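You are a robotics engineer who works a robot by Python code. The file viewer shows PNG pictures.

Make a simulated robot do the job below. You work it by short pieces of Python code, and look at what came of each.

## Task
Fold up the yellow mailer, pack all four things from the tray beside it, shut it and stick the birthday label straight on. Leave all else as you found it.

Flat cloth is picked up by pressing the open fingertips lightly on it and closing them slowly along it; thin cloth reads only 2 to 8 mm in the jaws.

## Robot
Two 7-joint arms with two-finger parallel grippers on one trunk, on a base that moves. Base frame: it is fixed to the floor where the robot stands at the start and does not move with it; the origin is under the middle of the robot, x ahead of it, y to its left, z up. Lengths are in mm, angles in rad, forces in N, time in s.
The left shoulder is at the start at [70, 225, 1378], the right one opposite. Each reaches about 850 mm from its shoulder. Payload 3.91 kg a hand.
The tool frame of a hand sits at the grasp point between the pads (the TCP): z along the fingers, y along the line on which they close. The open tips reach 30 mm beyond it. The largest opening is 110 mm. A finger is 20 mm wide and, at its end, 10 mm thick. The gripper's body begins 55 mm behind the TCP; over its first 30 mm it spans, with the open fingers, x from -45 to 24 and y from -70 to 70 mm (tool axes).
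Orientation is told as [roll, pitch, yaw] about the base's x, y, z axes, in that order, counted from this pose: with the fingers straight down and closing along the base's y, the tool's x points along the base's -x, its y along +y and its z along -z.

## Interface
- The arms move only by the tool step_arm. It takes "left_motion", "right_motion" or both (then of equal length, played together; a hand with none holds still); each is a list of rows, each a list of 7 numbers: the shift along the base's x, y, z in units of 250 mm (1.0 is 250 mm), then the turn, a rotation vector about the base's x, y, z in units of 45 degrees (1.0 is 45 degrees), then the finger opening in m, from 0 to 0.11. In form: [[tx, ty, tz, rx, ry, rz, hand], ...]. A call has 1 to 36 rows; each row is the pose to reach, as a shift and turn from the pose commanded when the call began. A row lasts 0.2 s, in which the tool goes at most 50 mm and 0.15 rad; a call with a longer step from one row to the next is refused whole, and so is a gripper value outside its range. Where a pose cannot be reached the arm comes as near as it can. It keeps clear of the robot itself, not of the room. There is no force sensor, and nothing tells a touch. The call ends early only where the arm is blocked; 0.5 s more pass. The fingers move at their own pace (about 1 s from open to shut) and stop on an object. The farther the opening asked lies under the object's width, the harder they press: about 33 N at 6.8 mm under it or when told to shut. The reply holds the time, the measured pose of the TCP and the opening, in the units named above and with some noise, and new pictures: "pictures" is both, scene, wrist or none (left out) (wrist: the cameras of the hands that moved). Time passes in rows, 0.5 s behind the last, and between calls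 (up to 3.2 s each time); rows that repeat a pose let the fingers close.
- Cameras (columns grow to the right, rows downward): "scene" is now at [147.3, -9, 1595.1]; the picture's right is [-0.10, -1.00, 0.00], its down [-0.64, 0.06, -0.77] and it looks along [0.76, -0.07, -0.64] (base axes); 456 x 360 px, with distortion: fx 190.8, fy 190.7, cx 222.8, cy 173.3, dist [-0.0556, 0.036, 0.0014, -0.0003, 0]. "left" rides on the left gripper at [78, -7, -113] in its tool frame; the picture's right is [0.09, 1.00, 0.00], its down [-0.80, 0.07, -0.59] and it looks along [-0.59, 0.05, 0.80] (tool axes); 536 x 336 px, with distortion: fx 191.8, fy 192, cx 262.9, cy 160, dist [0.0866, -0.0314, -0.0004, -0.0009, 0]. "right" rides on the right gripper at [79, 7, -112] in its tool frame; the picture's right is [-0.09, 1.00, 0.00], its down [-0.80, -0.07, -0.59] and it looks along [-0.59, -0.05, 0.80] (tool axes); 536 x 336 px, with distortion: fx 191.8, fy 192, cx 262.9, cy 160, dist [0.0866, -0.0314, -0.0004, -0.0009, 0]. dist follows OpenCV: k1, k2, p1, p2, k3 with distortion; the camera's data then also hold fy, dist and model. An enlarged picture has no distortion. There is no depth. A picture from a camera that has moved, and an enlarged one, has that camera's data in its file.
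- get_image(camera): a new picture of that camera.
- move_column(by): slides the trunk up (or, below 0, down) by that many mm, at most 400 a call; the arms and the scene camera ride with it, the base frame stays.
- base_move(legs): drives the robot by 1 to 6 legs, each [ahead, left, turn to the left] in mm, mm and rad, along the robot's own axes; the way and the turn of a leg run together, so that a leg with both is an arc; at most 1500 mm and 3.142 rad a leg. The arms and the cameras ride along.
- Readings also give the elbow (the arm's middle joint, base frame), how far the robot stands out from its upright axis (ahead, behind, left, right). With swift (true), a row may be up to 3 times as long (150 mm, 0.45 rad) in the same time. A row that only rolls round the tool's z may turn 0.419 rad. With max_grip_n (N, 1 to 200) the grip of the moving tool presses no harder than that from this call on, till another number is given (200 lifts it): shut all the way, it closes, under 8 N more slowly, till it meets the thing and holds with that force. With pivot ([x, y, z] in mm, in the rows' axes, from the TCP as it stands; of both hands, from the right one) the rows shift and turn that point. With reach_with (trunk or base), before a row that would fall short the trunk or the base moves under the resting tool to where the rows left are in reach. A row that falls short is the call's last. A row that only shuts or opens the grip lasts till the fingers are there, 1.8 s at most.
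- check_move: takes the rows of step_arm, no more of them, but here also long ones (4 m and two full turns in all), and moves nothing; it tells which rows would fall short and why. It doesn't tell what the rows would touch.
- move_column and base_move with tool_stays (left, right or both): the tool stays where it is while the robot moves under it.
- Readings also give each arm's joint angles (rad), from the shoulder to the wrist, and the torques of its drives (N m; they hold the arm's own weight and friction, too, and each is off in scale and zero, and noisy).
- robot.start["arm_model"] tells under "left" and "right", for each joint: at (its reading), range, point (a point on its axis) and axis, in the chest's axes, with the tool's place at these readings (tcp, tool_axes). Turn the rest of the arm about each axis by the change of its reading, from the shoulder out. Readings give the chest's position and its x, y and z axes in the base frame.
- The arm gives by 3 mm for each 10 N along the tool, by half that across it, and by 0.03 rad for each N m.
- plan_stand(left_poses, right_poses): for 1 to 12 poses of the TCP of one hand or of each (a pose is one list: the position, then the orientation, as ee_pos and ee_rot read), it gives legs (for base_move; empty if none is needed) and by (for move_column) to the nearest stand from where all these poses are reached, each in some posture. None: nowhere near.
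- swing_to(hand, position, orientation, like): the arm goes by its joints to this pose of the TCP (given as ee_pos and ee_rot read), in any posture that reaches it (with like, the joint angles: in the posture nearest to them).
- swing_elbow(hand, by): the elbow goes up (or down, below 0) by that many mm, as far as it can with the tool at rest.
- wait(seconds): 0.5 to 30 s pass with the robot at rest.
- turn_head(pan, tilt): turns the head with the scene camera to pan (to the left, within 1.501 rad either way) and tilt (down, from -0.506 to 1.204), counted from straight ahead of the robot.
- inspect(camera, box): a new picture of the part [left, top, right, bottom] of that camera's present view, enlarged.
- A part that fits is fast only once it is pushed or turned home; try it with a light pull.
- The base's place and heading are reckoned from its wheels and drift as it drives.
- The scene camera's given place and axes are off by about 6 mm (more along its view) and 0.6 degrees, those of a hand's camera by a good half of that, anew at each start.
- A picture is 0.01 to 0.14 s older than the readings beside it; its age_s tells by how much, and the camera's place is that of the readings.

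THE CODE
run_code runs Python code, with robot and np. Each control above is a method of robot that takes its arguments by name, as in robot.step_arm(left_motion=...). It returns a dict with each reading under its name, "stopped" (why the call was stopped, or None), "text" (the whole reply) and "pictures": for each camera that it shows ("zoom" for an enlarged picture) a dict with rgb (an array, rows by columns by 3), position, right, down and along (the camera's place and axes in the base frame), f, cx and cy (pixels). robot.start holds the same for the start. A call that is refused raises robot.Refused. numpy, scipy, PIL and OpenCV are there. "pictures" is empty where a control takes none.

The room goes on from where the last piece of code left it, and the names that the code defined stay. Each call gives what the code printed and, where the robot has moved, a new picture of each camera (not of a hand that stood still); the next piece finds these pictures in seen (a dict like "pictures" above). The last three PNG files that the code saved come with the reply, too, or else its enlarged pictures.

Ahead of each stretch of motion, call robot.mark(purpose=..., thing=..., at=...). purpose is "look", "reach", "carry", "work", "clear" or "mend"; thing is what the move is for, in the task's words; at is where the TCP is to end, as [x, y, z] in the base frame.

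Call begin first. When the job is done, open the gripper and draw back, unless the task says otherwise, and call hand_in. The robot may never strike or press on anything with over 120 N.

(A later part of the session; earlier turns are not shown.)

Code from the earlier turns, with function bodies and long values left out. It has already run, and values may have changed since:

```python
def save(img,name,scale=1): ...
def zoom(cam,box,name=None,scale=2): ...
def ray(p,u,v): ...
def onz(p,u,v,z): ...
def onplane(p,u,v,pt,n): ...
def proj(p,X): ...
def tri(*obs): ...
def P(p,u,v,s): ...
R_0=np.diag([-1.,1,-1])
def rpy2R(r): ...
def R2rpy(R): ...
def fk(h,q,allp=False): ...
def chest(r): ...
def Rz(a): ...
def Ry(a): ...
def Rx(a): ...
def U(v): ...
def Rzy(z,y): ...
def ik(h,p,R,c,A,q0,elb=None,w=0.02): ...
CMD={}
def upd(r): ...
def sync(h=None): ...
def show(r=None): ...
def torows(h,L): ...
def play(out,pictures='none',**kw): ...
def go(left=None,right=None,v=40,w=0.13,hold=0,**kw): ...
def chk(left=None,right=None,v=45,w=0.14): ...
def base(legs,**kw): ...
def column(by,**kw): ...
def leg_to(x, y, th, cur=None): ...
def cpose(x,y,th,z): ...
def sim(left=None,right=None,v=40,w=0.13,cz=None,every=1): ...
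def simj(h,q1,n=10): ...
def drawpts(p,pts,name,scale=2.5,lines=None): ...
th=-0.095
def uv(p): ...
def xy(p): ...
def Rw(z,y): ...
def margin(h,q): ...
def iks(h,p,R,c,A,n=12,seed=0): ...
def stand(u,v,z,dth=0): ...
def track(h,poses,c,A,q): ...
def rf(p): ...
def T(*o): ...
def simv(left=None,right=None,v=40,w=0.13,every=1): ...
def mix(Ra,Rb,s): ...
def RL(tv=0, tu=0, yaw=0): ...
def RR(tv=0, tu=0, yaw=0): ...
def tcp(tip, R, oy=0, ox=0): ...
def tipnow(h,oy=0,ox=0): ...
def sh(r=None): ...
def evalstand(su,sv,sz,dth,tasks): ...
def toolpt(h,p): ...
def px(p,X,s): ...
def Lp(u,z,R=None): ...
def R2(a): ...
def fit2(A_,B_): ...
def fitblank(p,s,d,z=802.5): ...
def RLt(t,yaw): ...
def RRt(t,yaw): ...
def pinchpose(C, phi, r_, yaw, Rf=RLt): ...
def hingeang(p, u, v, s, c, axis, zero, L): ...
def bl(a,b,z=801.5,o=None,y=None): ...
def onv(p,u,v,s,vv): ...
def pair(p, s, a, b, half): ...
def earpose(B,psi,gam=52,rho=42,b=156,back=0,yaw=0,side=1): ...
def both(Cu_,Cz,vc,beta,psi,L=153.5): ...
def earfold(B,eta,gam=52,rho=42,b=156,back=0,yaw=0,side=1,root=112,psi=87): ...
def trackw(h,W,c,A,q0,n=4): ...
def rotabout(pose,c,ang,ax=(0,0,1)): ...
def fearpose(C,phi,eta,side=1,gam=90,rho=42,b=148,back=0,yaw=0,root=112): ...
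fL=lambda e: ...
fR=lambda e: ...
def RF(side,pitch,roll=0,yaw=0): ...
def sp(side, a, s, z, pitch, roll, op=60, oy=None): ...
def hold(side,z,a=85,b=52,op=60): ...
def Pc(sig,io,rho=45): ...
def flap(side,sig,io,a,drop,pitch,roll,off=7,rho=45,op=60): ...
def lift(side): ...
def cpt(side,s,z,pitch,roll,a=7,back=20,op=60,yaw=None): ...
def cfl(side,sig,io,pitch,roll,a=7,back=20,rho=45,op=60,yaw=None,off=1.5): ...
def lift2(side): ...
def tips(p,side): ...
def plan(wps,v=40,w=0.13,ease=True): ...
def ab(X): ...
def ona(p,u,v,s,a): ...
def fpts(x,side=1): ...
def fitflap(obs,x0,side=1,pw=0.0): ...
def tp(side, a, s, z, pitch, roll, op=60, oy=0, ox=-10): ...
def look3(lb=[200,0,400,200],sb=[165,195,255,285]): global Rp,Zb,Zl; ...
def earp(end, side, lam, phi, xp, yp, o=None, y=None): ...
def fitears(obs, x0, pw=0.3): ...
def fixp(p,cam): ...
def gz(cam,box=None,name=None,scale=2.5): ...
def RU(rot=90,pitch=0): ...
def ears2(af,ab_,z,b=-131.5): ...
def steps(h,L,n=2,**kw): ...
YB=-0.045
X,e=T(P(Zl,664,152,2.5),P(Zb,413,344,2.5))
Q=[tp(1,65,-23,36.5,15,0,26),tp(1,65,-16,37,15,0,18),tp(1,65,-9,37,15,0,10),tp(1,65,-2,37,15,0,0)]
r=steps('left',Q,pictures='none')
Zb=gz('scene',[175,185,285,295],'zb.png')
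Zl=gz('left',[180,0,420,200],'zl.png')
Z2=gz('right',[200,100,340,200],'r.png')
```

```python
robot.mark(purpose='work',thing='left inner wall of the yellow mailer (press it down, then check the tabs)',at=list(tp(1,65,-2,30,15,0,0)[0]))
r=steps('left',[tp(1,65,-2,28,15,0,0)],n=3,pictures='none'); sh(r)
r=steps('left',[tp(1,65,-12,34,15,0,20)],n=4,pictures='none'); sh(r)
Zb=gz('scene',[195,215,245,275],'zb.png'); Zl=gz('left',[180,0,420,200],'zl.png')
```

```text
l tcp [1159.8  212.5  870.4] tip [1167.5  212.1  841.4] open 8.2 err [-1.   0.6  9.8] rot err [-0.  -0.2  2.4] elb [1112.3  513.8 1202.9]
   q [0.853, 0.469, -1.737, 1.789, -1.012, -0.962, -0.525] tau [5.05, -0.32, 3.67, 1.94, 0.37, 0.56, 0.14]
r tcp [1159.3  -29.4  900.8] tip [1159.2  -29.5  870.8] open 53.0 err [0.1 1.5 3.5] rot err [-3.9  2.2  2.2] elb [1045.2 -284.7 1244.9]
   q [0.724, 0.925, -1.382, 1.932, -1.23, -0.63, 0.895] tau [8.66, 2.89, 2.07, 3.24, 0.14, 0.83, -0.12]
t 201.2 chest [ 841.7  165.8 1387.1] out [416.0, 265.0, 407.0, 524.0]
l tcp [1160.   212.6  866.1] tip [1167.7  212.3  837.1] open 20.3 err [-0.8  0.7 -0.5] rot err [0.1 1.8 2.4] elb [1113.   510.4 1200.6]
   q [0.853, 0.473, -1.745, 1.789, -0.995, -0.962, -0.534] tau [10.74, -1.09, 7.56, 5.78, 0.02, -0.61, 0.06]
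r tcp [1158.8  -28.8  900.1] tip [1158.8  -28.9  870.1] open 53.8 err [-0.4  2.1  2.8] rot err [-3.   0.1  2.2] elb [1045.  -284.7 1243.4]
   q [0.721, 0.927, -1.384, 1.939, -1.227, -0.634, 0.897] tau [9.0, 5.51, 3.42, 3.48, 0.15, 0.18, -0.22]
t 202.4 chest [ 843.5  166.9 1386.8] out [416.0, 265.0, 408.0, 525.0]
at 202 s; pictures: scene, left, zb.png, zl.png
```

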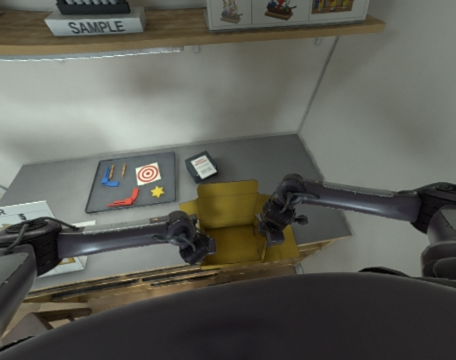

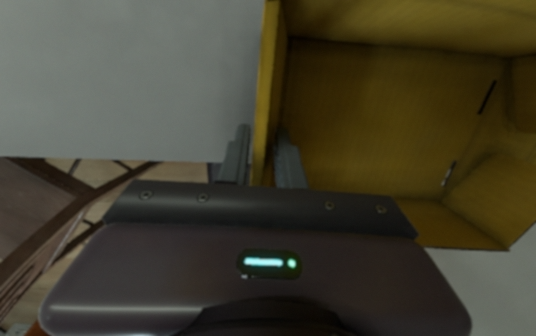

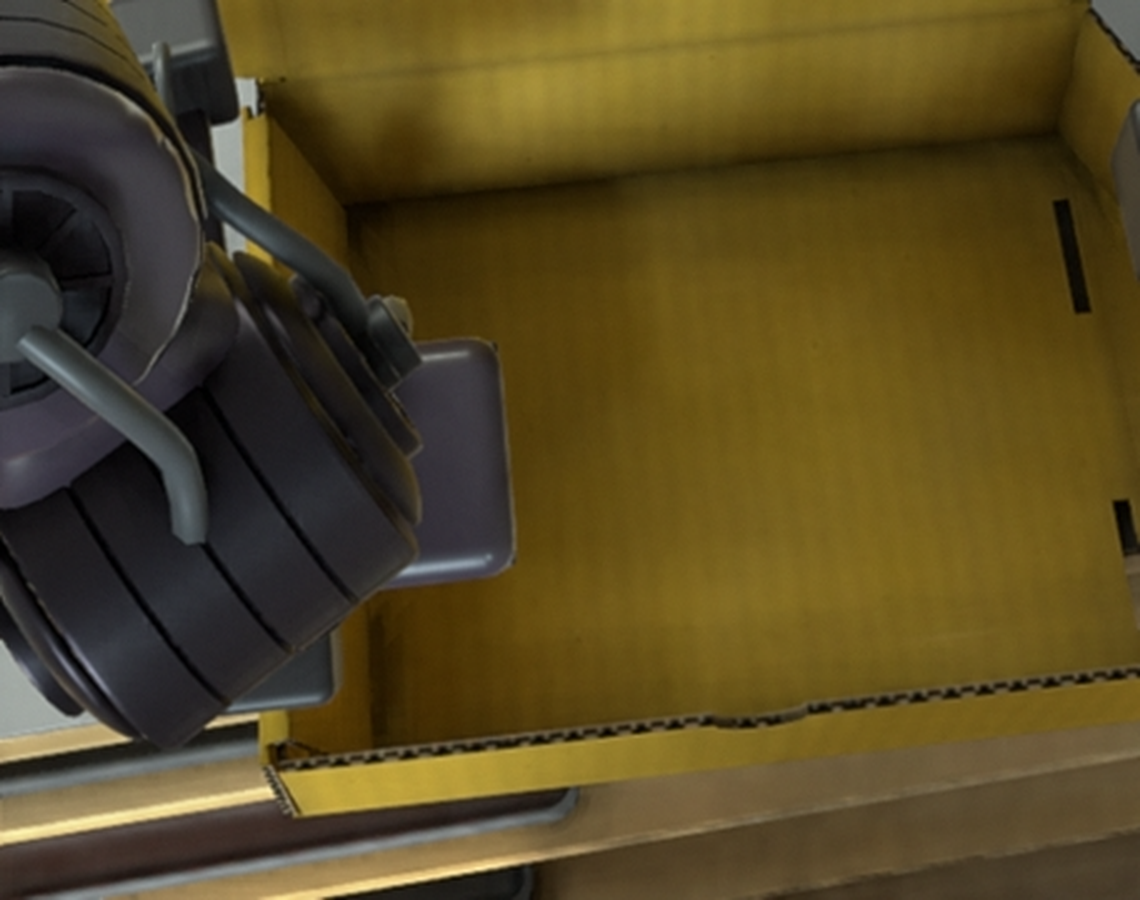

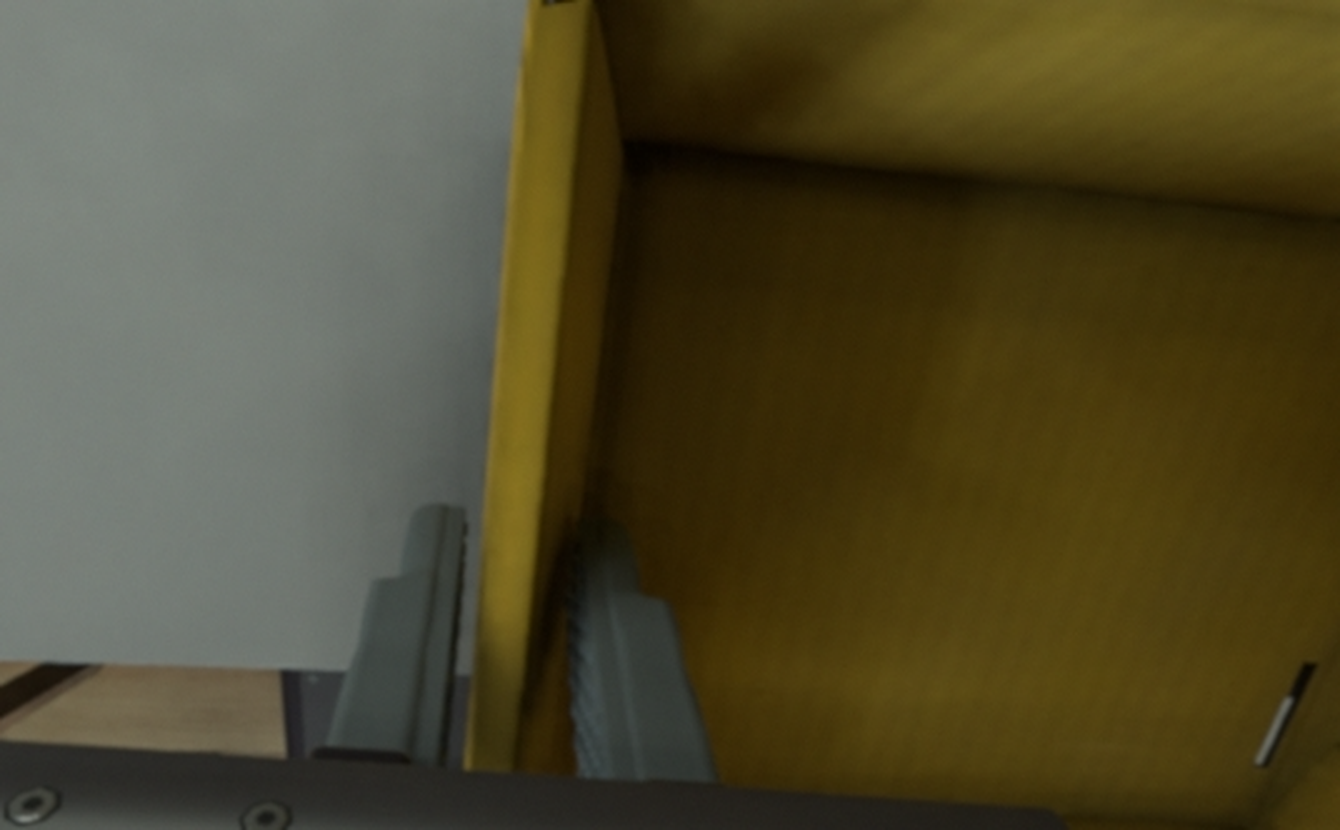

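```python
robot.mark(purpose='work',thing='left inner wall of the yellow mailer (press it out and down till the tabs click)',at=list(tp(1,67,-1,20,15,-1.5,0)[0]))
r=steps('left',[tp(1,65,-1,34.5,15,-1.5,0)],n=4,pictures='none'); sh(r)
r=steps('left',[tp(1,66,-1,22,15,-1.5,0),tp(1,67,-1,12,15,-1.5,0),tp(1,68,-1,5,15,-1.5,0)],n=2,pictures='none',max_grip_n=12); sh(r)
Zb=gz('scene',[195,215,245,275],'zb.png'); Zl=gz('left',[180,0,420,200],'zl.png')
```

```text
l tcp [1160.1  214.8  868.9] tip [1167.8  215.1  839.9] open 8.1 err [-0.7  2.8  1.8] rot err [-3.9  1.9 -1.6] elb [1111.9  507.4 1198.2]
   q [0.846, 0.456, -1.731, 1.778, -1.049, -0.976, -0.506] tau [9.65, -3.36, 8.19, 7.15, 0.77, -0.16, 0.21]
r tcp [1158.6  -29.2  899.8] tip [1158.5  -29.4  869.8] open 53.5 err [-0.6  1.7  2.5] rot err [-6.9  2.3  1.2] elb [1045.  -284.7 1243.4]
   q [0.721, 0.927, -1.386, 1.939, -1.227, -0.637, 0.895] tau [9.88, 3.56, 3.27, 3.51, 0.34, 0.56, -0.1]
t 203.4 chest [ 842.5  166.4 1385.4] out [416.0, 265.0, 403.0, 525.0]
l tcp [1163.   214.7  842.9] tip [1170.6  214.6  813.9] open 9.2 err [-0.8  2.8  5.3] rot err [-16.3   4.6  -6. ] elb [1115.4  505.6 1197. ]
   q [0.85, 0.447, -1.794, 1.71, -0.897, -0.937, -0.611] tau [7.76, -2.46, 6.25, 4.16, 0.63, -0.06, 0.06]
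r tcp [1158.4  -28.1  900.2] tip [1158.4  -28.3  870.2] open 53.9 err [-0.8  2.7  2.9] rot err [-5.1 -1.8  2.2] elb [1045.  -284.7 1243.4]
   q [0.721, 0.925, -1.386, 1.936, -1.225, -0.635, 0.894] tau [9.51, 4.33, 3.36, 3.13, 0.09, 0.33, -0.04]
t 205.2 chest [ 841.3  166.5 1386.5] out [415.0, 265.0, 406.0, 523.0]
at 205 s; pictures: scene, left, zb.png, zl.png
```

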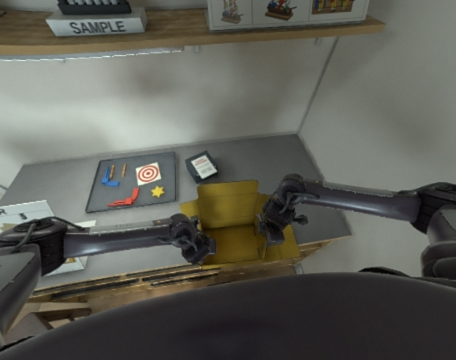

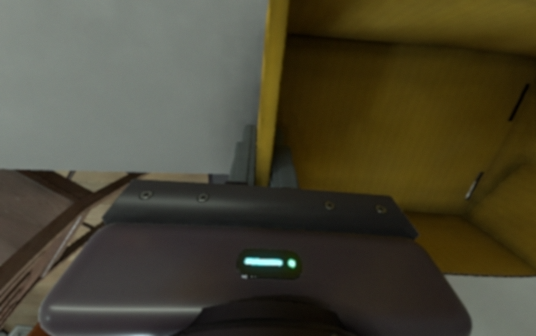

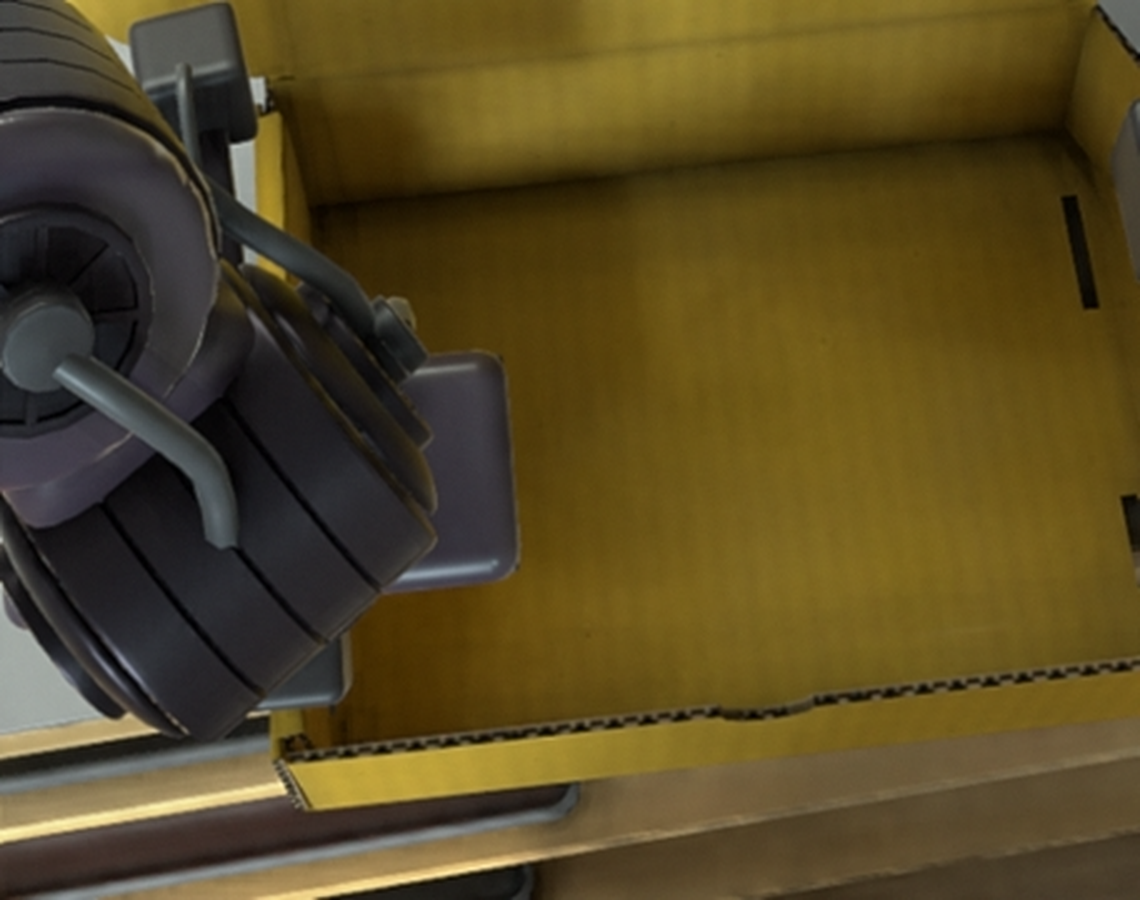

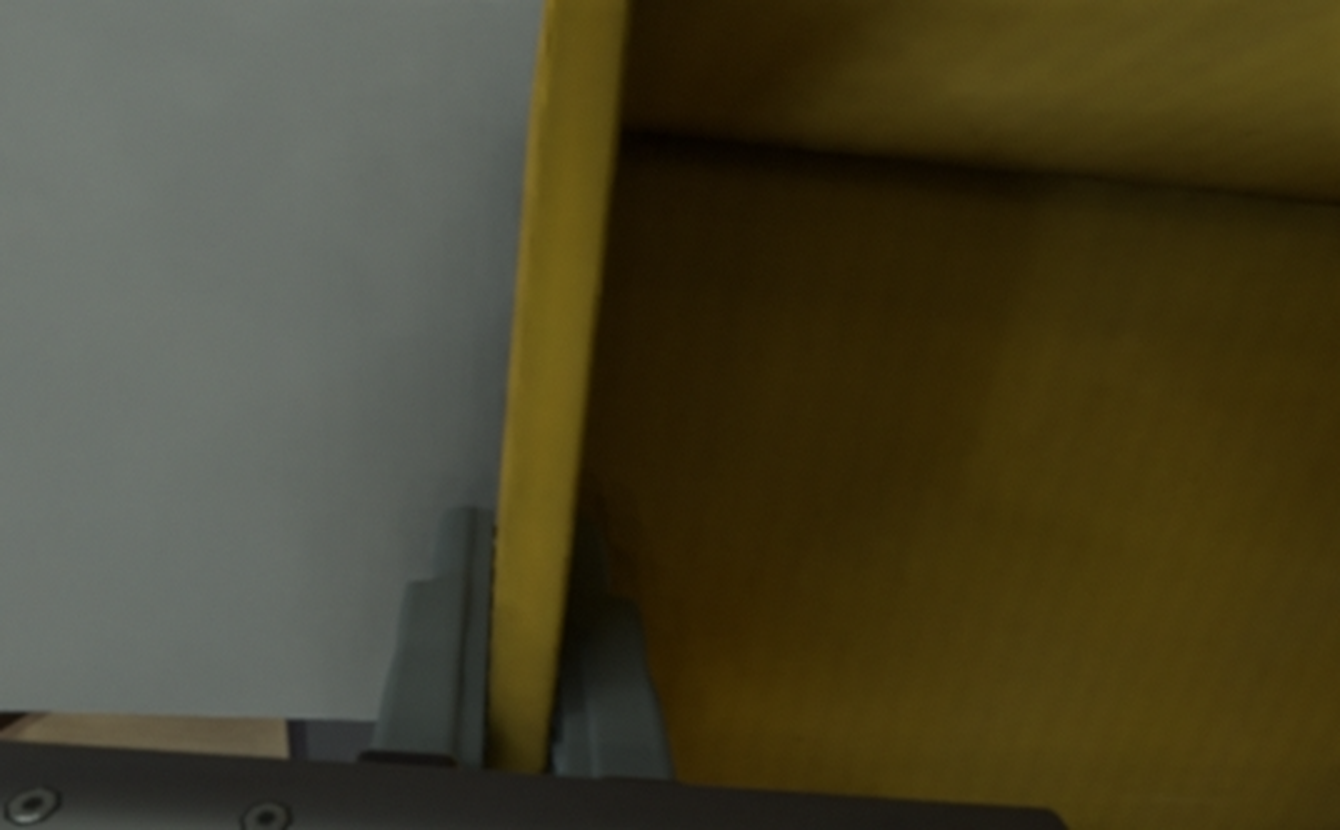

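```python
c=CMD['left']
r=steps('left',[(c[0]+[0,0,3.],c[1],0.02)],n=4,pictures='none'); sh(r)
Zb=gz('scene',[195,215,245,275],'zb.png'); Zl=gz('left',[180,0,420,200],'zl.png')
```

```text
l tcp [1162.9  212.7  841.9] tip [1170.6  213.   812.9] open 20.5 err [-0.9  0.7  1.3] rot err [-1.   0.8  0.1] elb [1111.5  500.9 1195.8]
   q [0.841, 0.433, -1.791, 1.696, -0.911, -0.956, -0.595] tau [9.85, -0.58, 7.23, 6.32, 0.0, -0.6, 0.12]
r tcp [1158.4  -29.5  900.2] tip [1158.4  -29.7  870.2] open 53.8 err [-0.8  1.3  2.9] rot err [-5.   0.2  4.2] elb [1045.  -284.7 1243.4]
   q [0.721, 0.927, -1.386, 1.939, -1.227, -0.637, 0.895] tau [9.6, 4.0, 3.98, 2.9, 0.3, 0.33, -0.1]
t 206.8 chest [ 843.9  165.8 1386.9] out [415.0, 265.0, 400.0, 525.0]
at 207 s; pictures: scene, left, zb.png, zl.png
```

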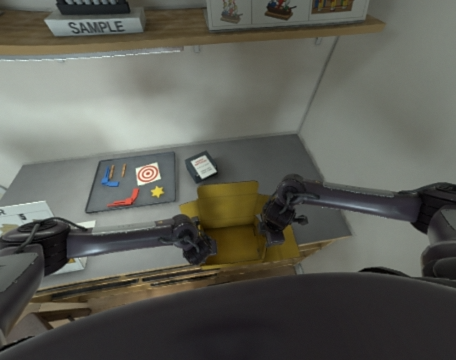

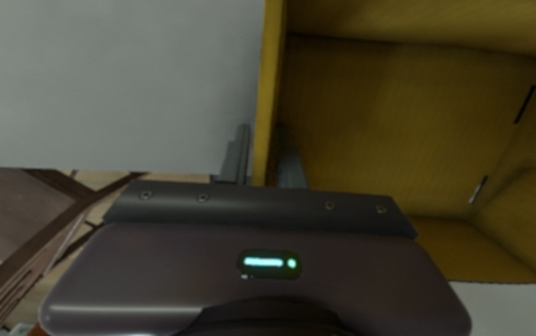

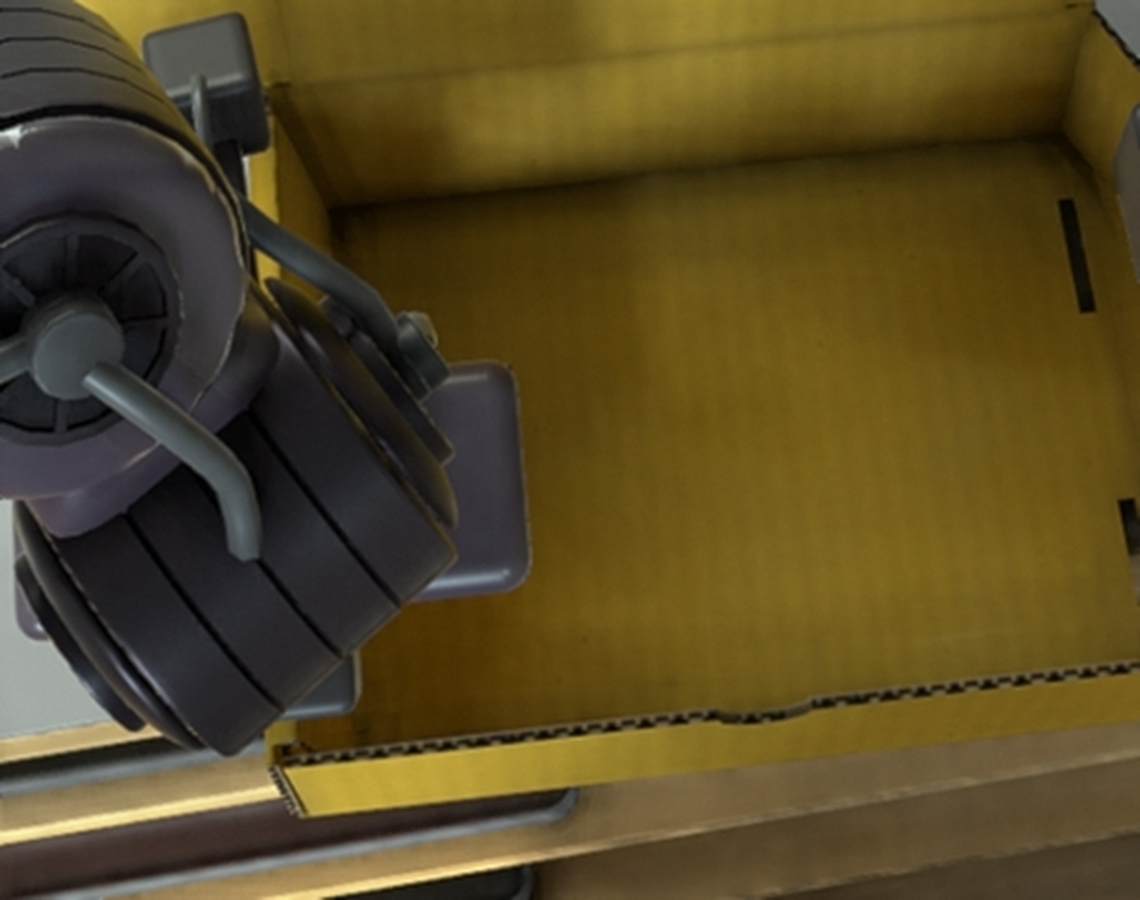

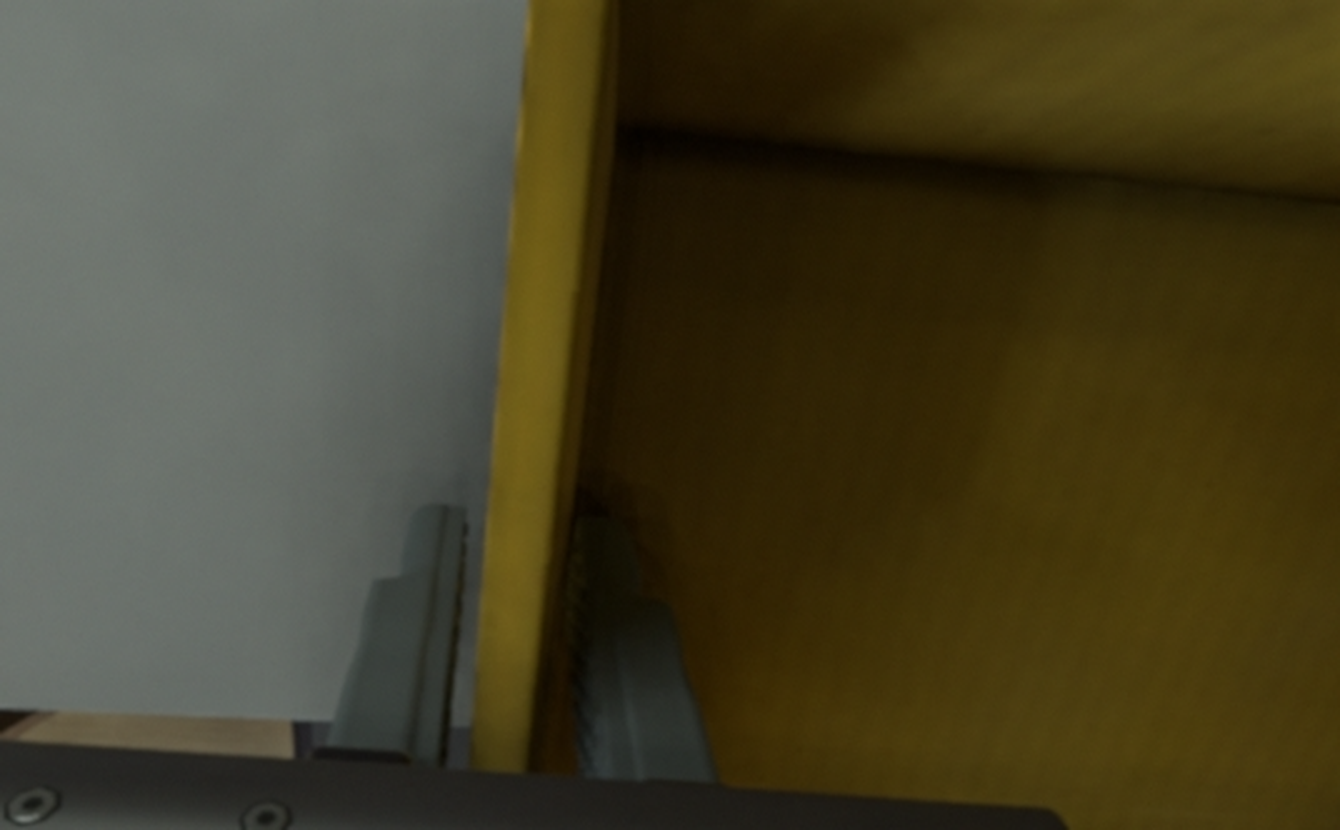

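```python
def g(p,a,z=802.5): return uv(onz(*P(p,*a,2.5),z))
for nm,ft,s1,s2 in (('pinch33',(314,208),(1071,196),(1092,308)),('pinch12',(313,208),(1070,197),(1091,308)),('open',(331,210),(1066,200),(1088,312))):
    f,a,b=g(Zb,ft),g(Zb,s1),g(Zb,s2); print(nm,f,a,b,'b of foot',(R2(-YB)@(f-a)[:2])+[135,-108])
print('front sliver',g(Zb,(337,700)),g(Zb,(1132,496)),(R2(-YB)@(g(Zb,(337,700))-g(Zb,(1132,496)))[:2])+[54,-108])
print('slot width',g(Zb,(1059,200)),g(Zb,(1073,200)))
print('Zr slot',[ab(g(Z2,a)) for a in ((450,172),(453,199))])
print(uv(Zb['position']))
```

```text
pinch33 [1248.1  199.6  802.5] [1221.   -12.6  802.5] [1189.5  -10.9  802.5] b of foot [152.5 105.3]
pinch12 [1248.2  199.9  802.5] [1220.8  -12.3  802.5] [1189.5  -10.7  802.5] b of foot [152.8 105.2]
open [1246.9  194.9  802.5] [1220.1  -11.   802.5] [1188.5   -9.6  802.5] b of foot [152.5  98.9]
front sliver [1119.7  204.2  802.5] [1139.4   -9.5  802.5] [ 24.7 104.6]
slot width [1220.4   -9.   802.5] [1219.8  -12.9  802.5]
Zr slot [array([ 102.3, -108.4,    1.5]), array([ 102.4, -104.1,    1.5])]
[ 969.3  154.4 1582.5]
at 207 s; pictures: none, as the robot has not moved
```

```python
robot.mark(purpose='work',thing='left inner wall of the yellow mailer (press it out and down till the tabs click)',at=list(tp(1,67,3,8,15,-8,0)[0]))
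r=steps('left',[tp(1,66,-10.5,28,15,-8,24)],n=3,pictures='none',max_grip_n=26)
r=steps('left',[tp(1,66,1.5,29,15,-8,0)],n=3,pictures='none'); sh(r)
r=steps('left',[tp(1,66,2,17,15,-8,0),tp(1,67,2.5,6,15,-8,0),tp(1,67,3,-3,15,-8,0)],n=2,pictures='none'); sh(r)
Zb=gz('scene',[195,215,245,275],'zb.png'); Zl=gz('left',[180,0,420,200],'zl.png')
```

```text
l tcp [1159.7  212.7  864.1] tip [1167.5  215.5  835.3] open 11.1 err [-2.1  1.7  2.8] rot err [-29.4   2.5  -3.1] elb [1113.4  482.4 1182.4]
   q [0.801, 0.365, -1.676, 1.689, -1.232, -1.037, -0.41] tau [9.01, -3.58, 6.45, 6.0, 0.47, -0.25, -0.1]
r tcp [1158.   -29.   899.6] tip [1157.9  -29.2  869.6] open 53.2 err [-1.2  1.9  2.3] rot err [-8.   1.3  2.2] elb [1043.6 -285.3 1242.1]
   q [0.719, 0.927, -1.388, 1.936, -1.227, -0.637, 0.894] tau [10.5, 3.22, 4.06, 4.21, 0.57, 0.45, -0.11]
t 210.2 chest [ 843.6  167.3 1386.7] out [415.0, 265.0, 376.0, 524.0]
l tcp [1162.1  213.7  843.1] tip [1170.1  215.7  814.3] open 12.8 err [-0.7  1.3 13.8] rot err [-54.8  -1.5  -6. ] elb [1113.5  486.2 1187.7]
   q [0.822, 0.384, -1.759, 1.656, -1.033, -0.997, -0.534] tau [3.58, -2.65, 2.7, 1.57, 0.49, 0.71, -0.15]
r tcp [1157.8  -27.1  899.3] tip [1157.8  -27.3  869.3] open 53.7 err [-1.4  3.8  2. ] rot err [-7.  -0.7  3.2] elb [1042.4 -284.5 1240. ]
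   q [0.721, 0.925, -1.386, 1.932, -1.222, -0.637, 0.89] tau [10.16, 4.36, 3.31, 3.43, -0.04, 0.37, -0.05]
t 211.8 chest [ 839.9  167.3 1386.7] out [414.0, 265.0, 387.0, 522.0]
at 212 s; pictures: scene, left, zb.png, zl.png
```

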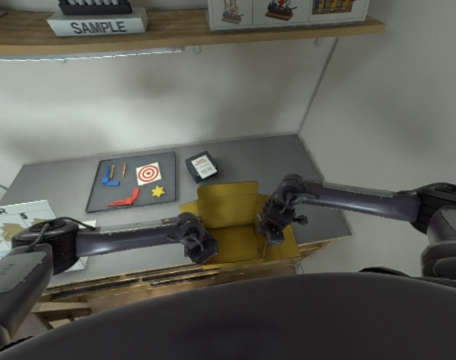

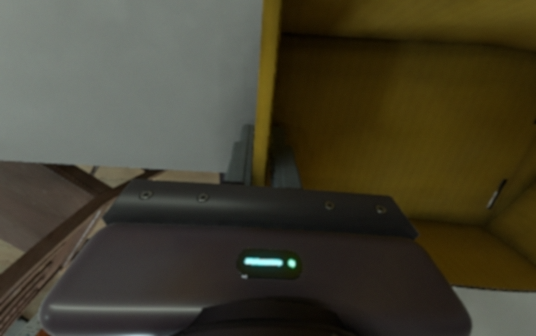

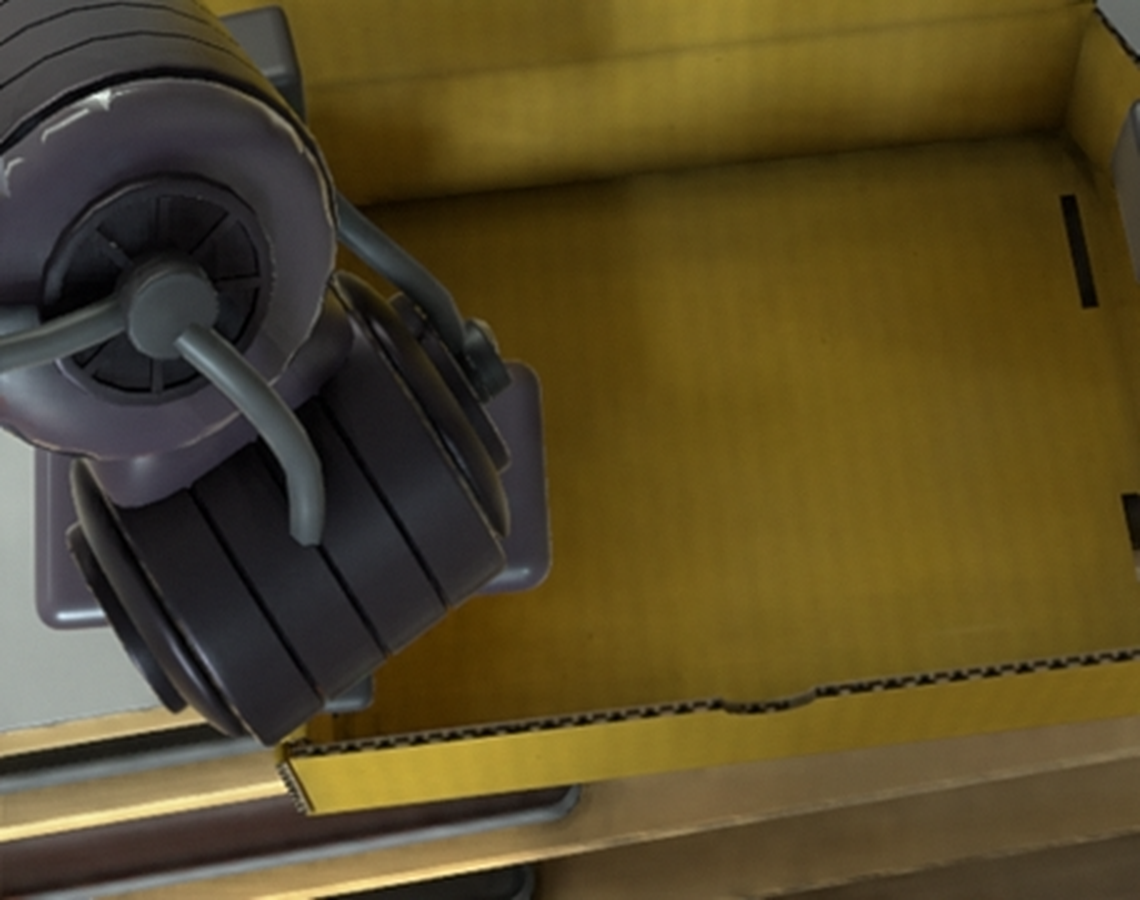

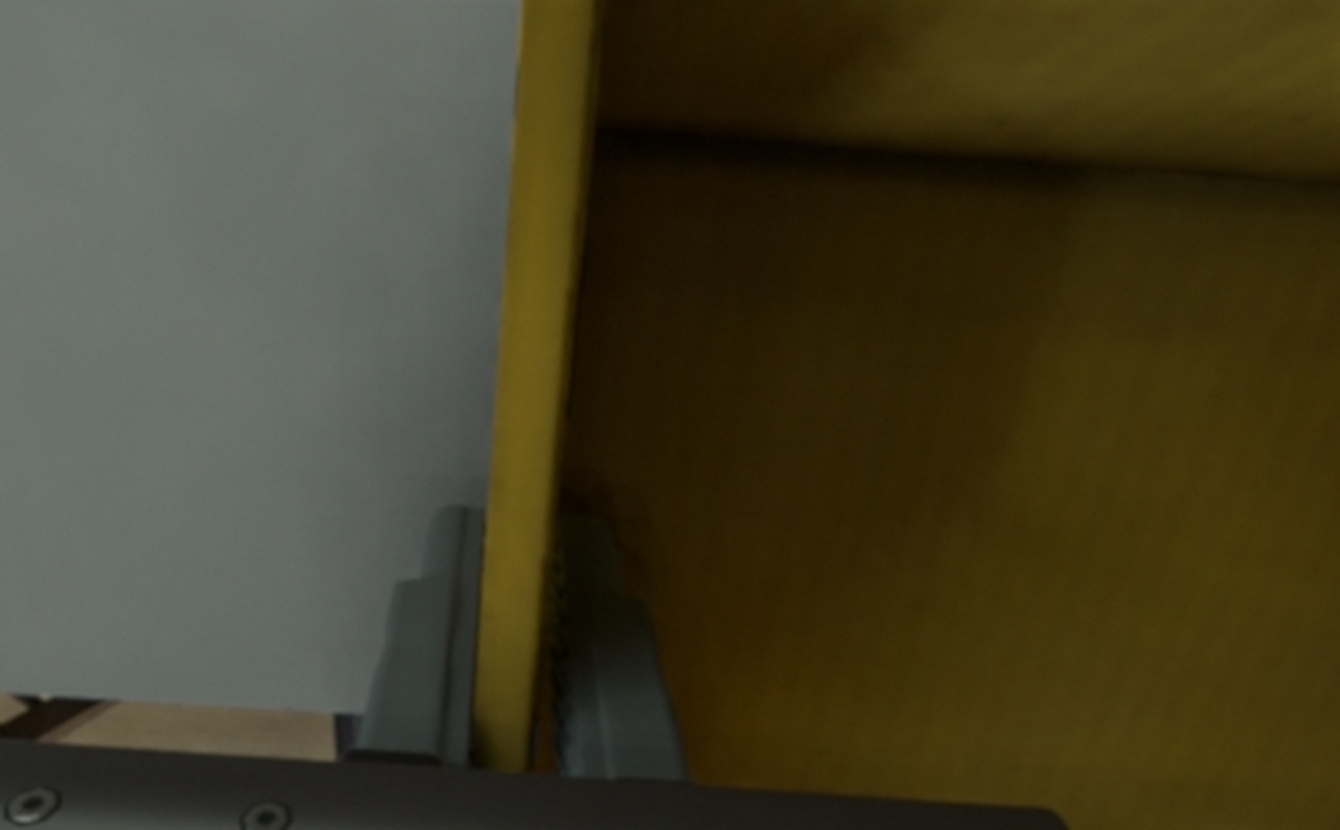

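```python
r=steps('left',[tp(1,66,-15,14,15,0,26)],n=4,pictures='none'); sh(r)
Zb=gz('scene',[195,215,245,275],'zb.png'); Zl=gz('left',[180,0,420,200],'zl.png')
```

```text
l tcp [1160.4  214.2  846.4] tip [1168.   213.8  817.4] open 25.8 err [-1.4  2.4 -0.2] rot err [-0.7  5.8 -5.8] elb [1113.9  507.7 1198.6]
   q [0.852, 0.456, -1.796, 1.731, -0.895, -0.941, -0.6] tau [9.72, -0.39, 6.78, 6.43, 0.16, -0.56, 0.06]
r tcp [1158.5  -28.4  898.9] tip [1158.5  -28.6  868.9] open 53.9 err [-0.7  2.5  1.6] rot err [-4.9  2.2  3.2] elb [1042.5 -284.3 1240. ]
   q [0.719, 0.927, -1.388, 1.937, -1.222, -0.637, 0.892] tau [10.67, 4.84, 4.67, 3.31, 0.01, 0.3, -0.1]
t 213.5 chest [ 844.2  165.3 1386. ] out [415.0, 265.0, 407.0, 525.0]
at 214 s; pictures: scene, left, zb.png, zl.png
```

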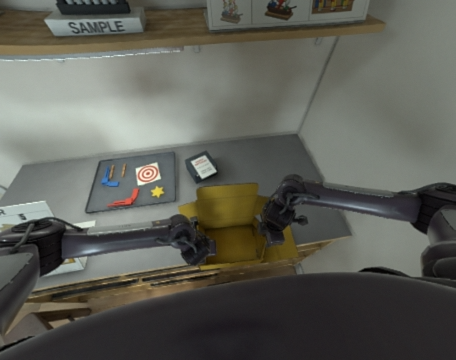

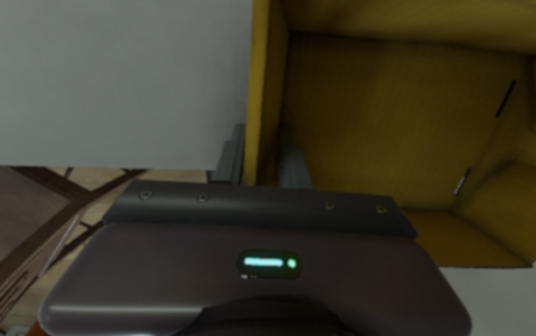

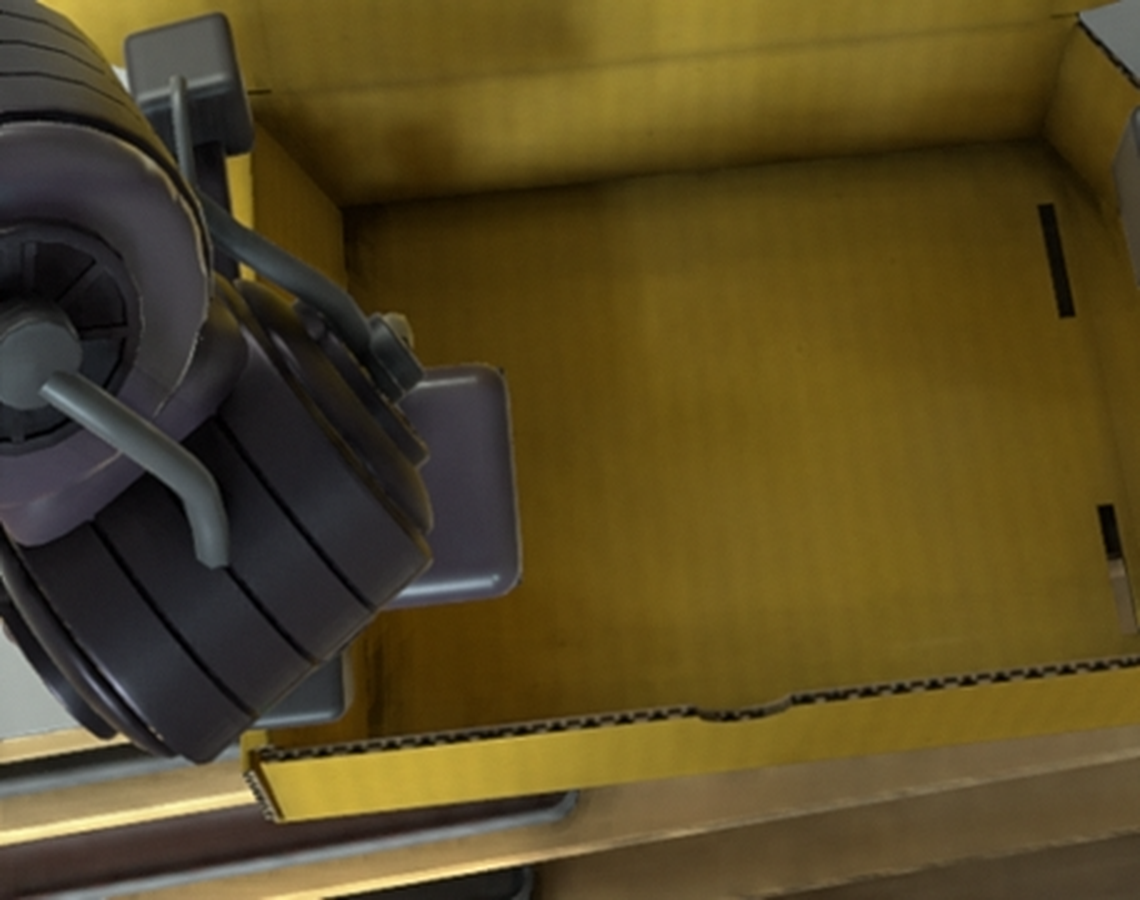

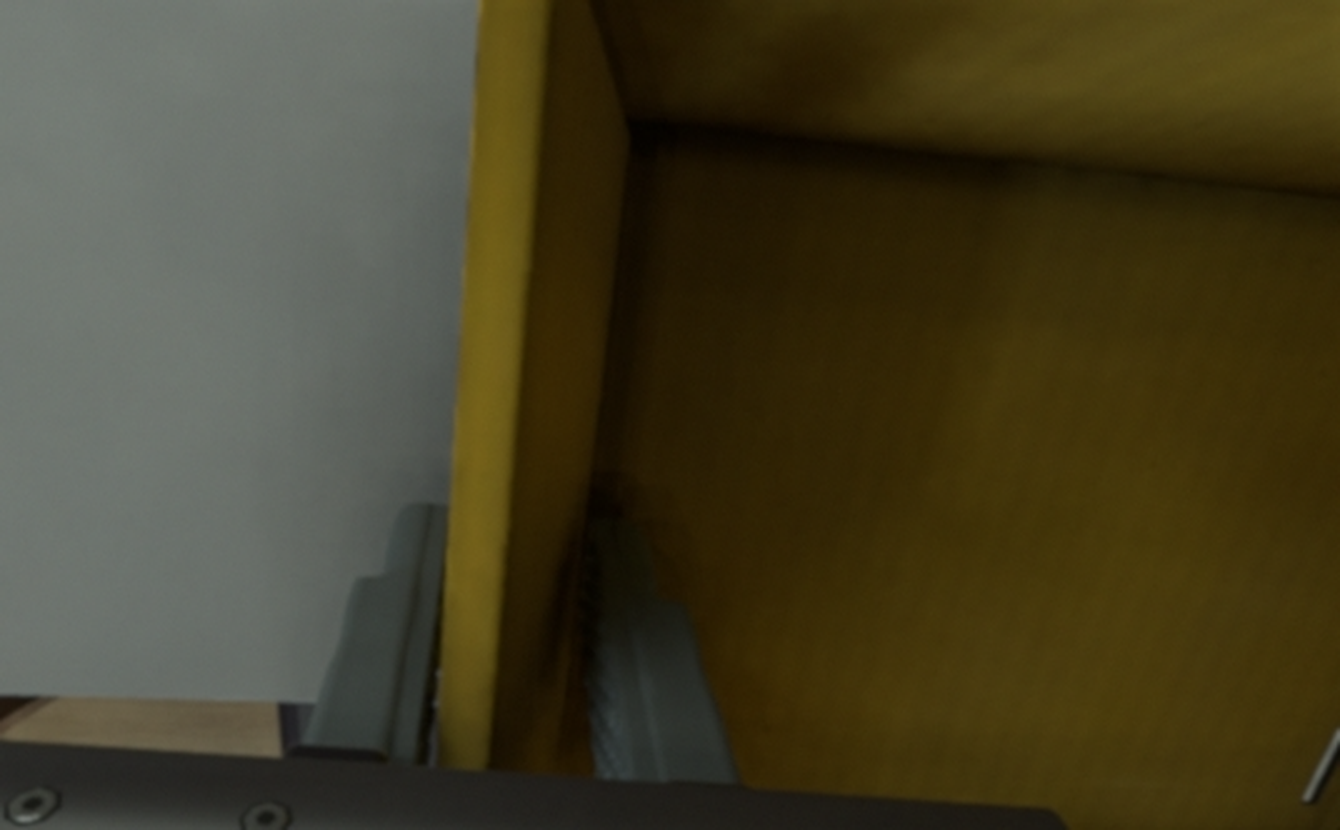

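```python
OB=np.array([1089.,110.5]); YB=-0.05
def RY(side,roll,pitch=0):  # closing axis along a; pushes toward wall `side`; camera on the low side
    return Rz(th+YB)@Ry(-np.radians(pitch))@Rx(side*np.radians(roll))@Rz(-side*np.pi/2)@Rz(np.pi)@R_0
def ry(side,a,b,z,roll,op,pitch=0,ox=0): R=RY(side,roll,pitch); return (tcp(bl(a,side*b,801+z),R,0,ox),R,op/1000)
print(RY(1,35).round(2))
W=[ry(1,77,-128,88,4,60),ry(1,78,-70,85,20,90),ry(1,78,8,48,35,90)]
simv(right=W+[ry(1,78,95,10,35,70)],every=2)
robot.mark(purpose='reach',thing='left inner wall of the yellow mailer',at=list(W[-1][0]))
r=go(right=W,v=30,pictures='none'); sh(r)
Zb=gz('scene',[175,185,285,295],'zb.png'); Zr=gz('right',[190,70,340,190],'r.png')
```

```text
[[-0.1 -1.   0.1]
 [-0.8  0.1  0.6]
 [-0.6 -0.  -0.8]]
r 0 [1159.4  -23.3  918.9] [0.73, 0.98, -1.35, 1.99, -1.2, -0.56, 0.88] 0.0 0.000 elb [1036.7 -295.8 1252. ] w [1158.8  -36.5 1108.5]
r 2 [1161.7    9.9  915.8] [0.67, 1.01, -1.33, 1.98, -1.0, -0.44, 0.75] 0.0 0.000 elb [1024.7 -301.2 1250.8] w [1159.4  -38.2 1099.6]
r 4 [1164.1   50.1  900.7] [0.6, 0.97, -1.33, 1.92, -0.81, -0.33, 0.63] 0.0 0.000 elb [1019.5 -295.  1236.3] w [1160.1  -30.1 1072.9]
r 6 [1166.4   97.4  873.6] [0.53, 0.87, -1.34, 1.79, -0.64, -0.2, 0.5] 0.0 0.000 elb [1019.5 -274.9 1208.6] w [1161.   -11.4 1029.3]
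r 8 [1169.3  155.3  848.2] [0.53, 0.68, -1.38, 1.65, -0.61, -0.27, 0.5] 0.0 0.000 elb [1037.4 -230.8 1175.5] w [1163.9   46.5 1003.9]
r 9 [1170.8  184.3  835.6] [0.53, 0.58, -1.39, 1.57, -0.59, -0.29, 0.49] 0.0 0.000 elb [1044.8 -205.9 1161.8] w [1165.4   75.5  991.3]
l tcp [1159.3  213.6  846.5] tip [1166.9  213.3  817.5] open 26.0 err [-2.5  1.8 -0.1] rot err [ 1.2  5.7 -5.3] elb [1113.9  507.7 1198.6]
   q [0.852, 0.456, -1.796, 1.731, -0.895, -0.941, -0.6] tau [10.26, -1.17, 7.15, 6.43, 0.36, -0.39, 0.04]
r tcp [1165.2  100.1  873.6] tip [1166.2  117.2  849. ] open 89.8 err [-1.3  2.7  0. ] rot err [-3.  -2.3 -4.5] elb [1018.8 -275.1 1209.6]
   q [0.525, 0.876, -1.354, 1.81, -0.621, -0.225, 0.511] tau [10.27, 4.34, 5.58, 5.54, 0.82, 0.78, 0.0]
t 215.4 chest [ 844.4  165.7 1385.7] out [389.0, 265.0, 407.0, 516.0]
at 215 s; pictures: scene, right, zb.png, r.png
```

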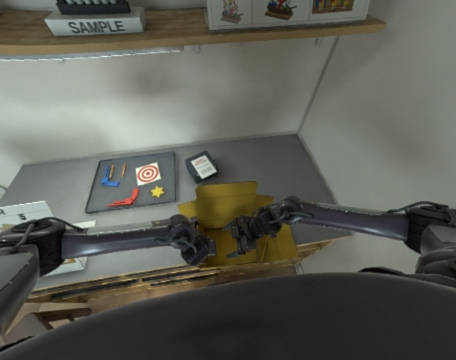

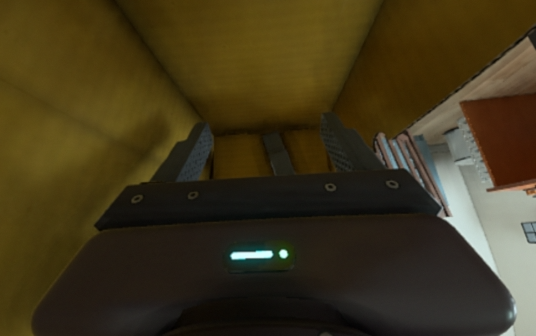

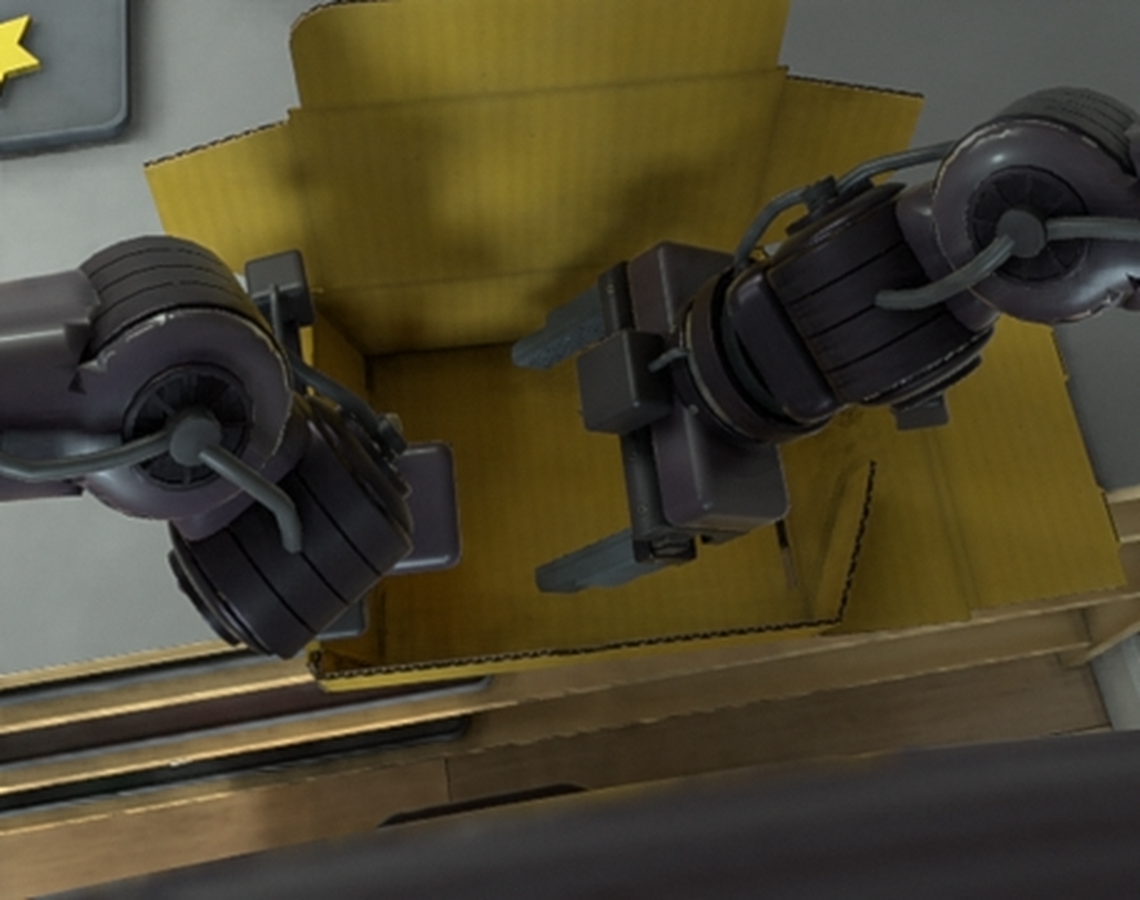

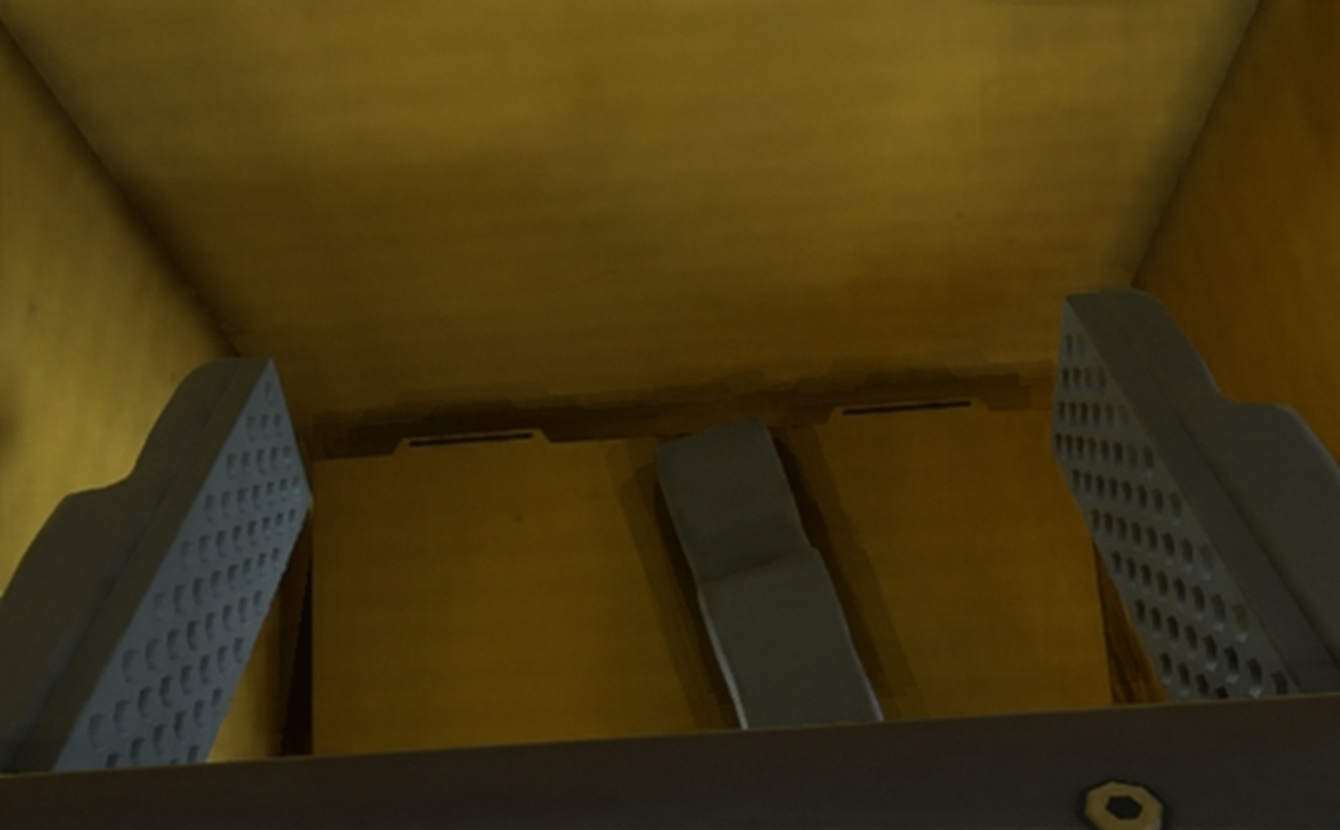

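```python
def flipsave(p,name,scale=2.5,gain=1.7):
    save(np.clip(p['rgb'][::-1,::-1].astype(float)*gain,0,255),name,scale)
Zl=gz('left',[180,0,420,200],'zl.png')
Zr1=gz('right',[220,112,310,168]); flipsave(Zr1,'r.png')
X,e=T(P(Zr,315,460,2.5),P(Zl,630,125,2.5)); print(ab(X),e)
def onb(p,u,v,s,b):
    o_,d=ray(*P(p,u,v,s)); o_=uv(o_); d=uv(d); n=np.array([-np.sin(YB),np.cos(YB),0]); c=bl(0,b)
    return ab(o_+d*((c-o_)@n)/(d@n))
print('finger',ab(tipnow('left',13,-10)),ab(tipnow('left',23,-10)),onb(Zr,757,420,2.5,ab(tipnow('left',20,-10))[1]))
for b in (86,88,90,92): print(b,onb(Zr,470,433,2.5,b),onb(Zr,600,440,2.5,b),onb(Zr,905,401,2.5,b))
print(ab(uv(Zr['position'])))
```

```text
[146.5  92.1  13.6] [0.8, 0.8]
finger [62.9 93.5 13.9] [62.9 83.5 13.9] [62.8 86.5 15.2]
86 [115.   86.   13.5] [91.3 86.  17. ] [36.2 86.  14. ]
88 [115.4  88.   12.5] [91.5 88.  16. ] [35.9 88.  13. ]
90 [115.8  90.   11.5] [91.7 90.  15. ] [35.6 90.  11.9]
92 [116.3  92.   10.4] [91.9 92.  14. ] [35.3 92.  10.9]
[  70.6 -132.6  126.6]
at 215 s; pictures: zl.png, r.png
```

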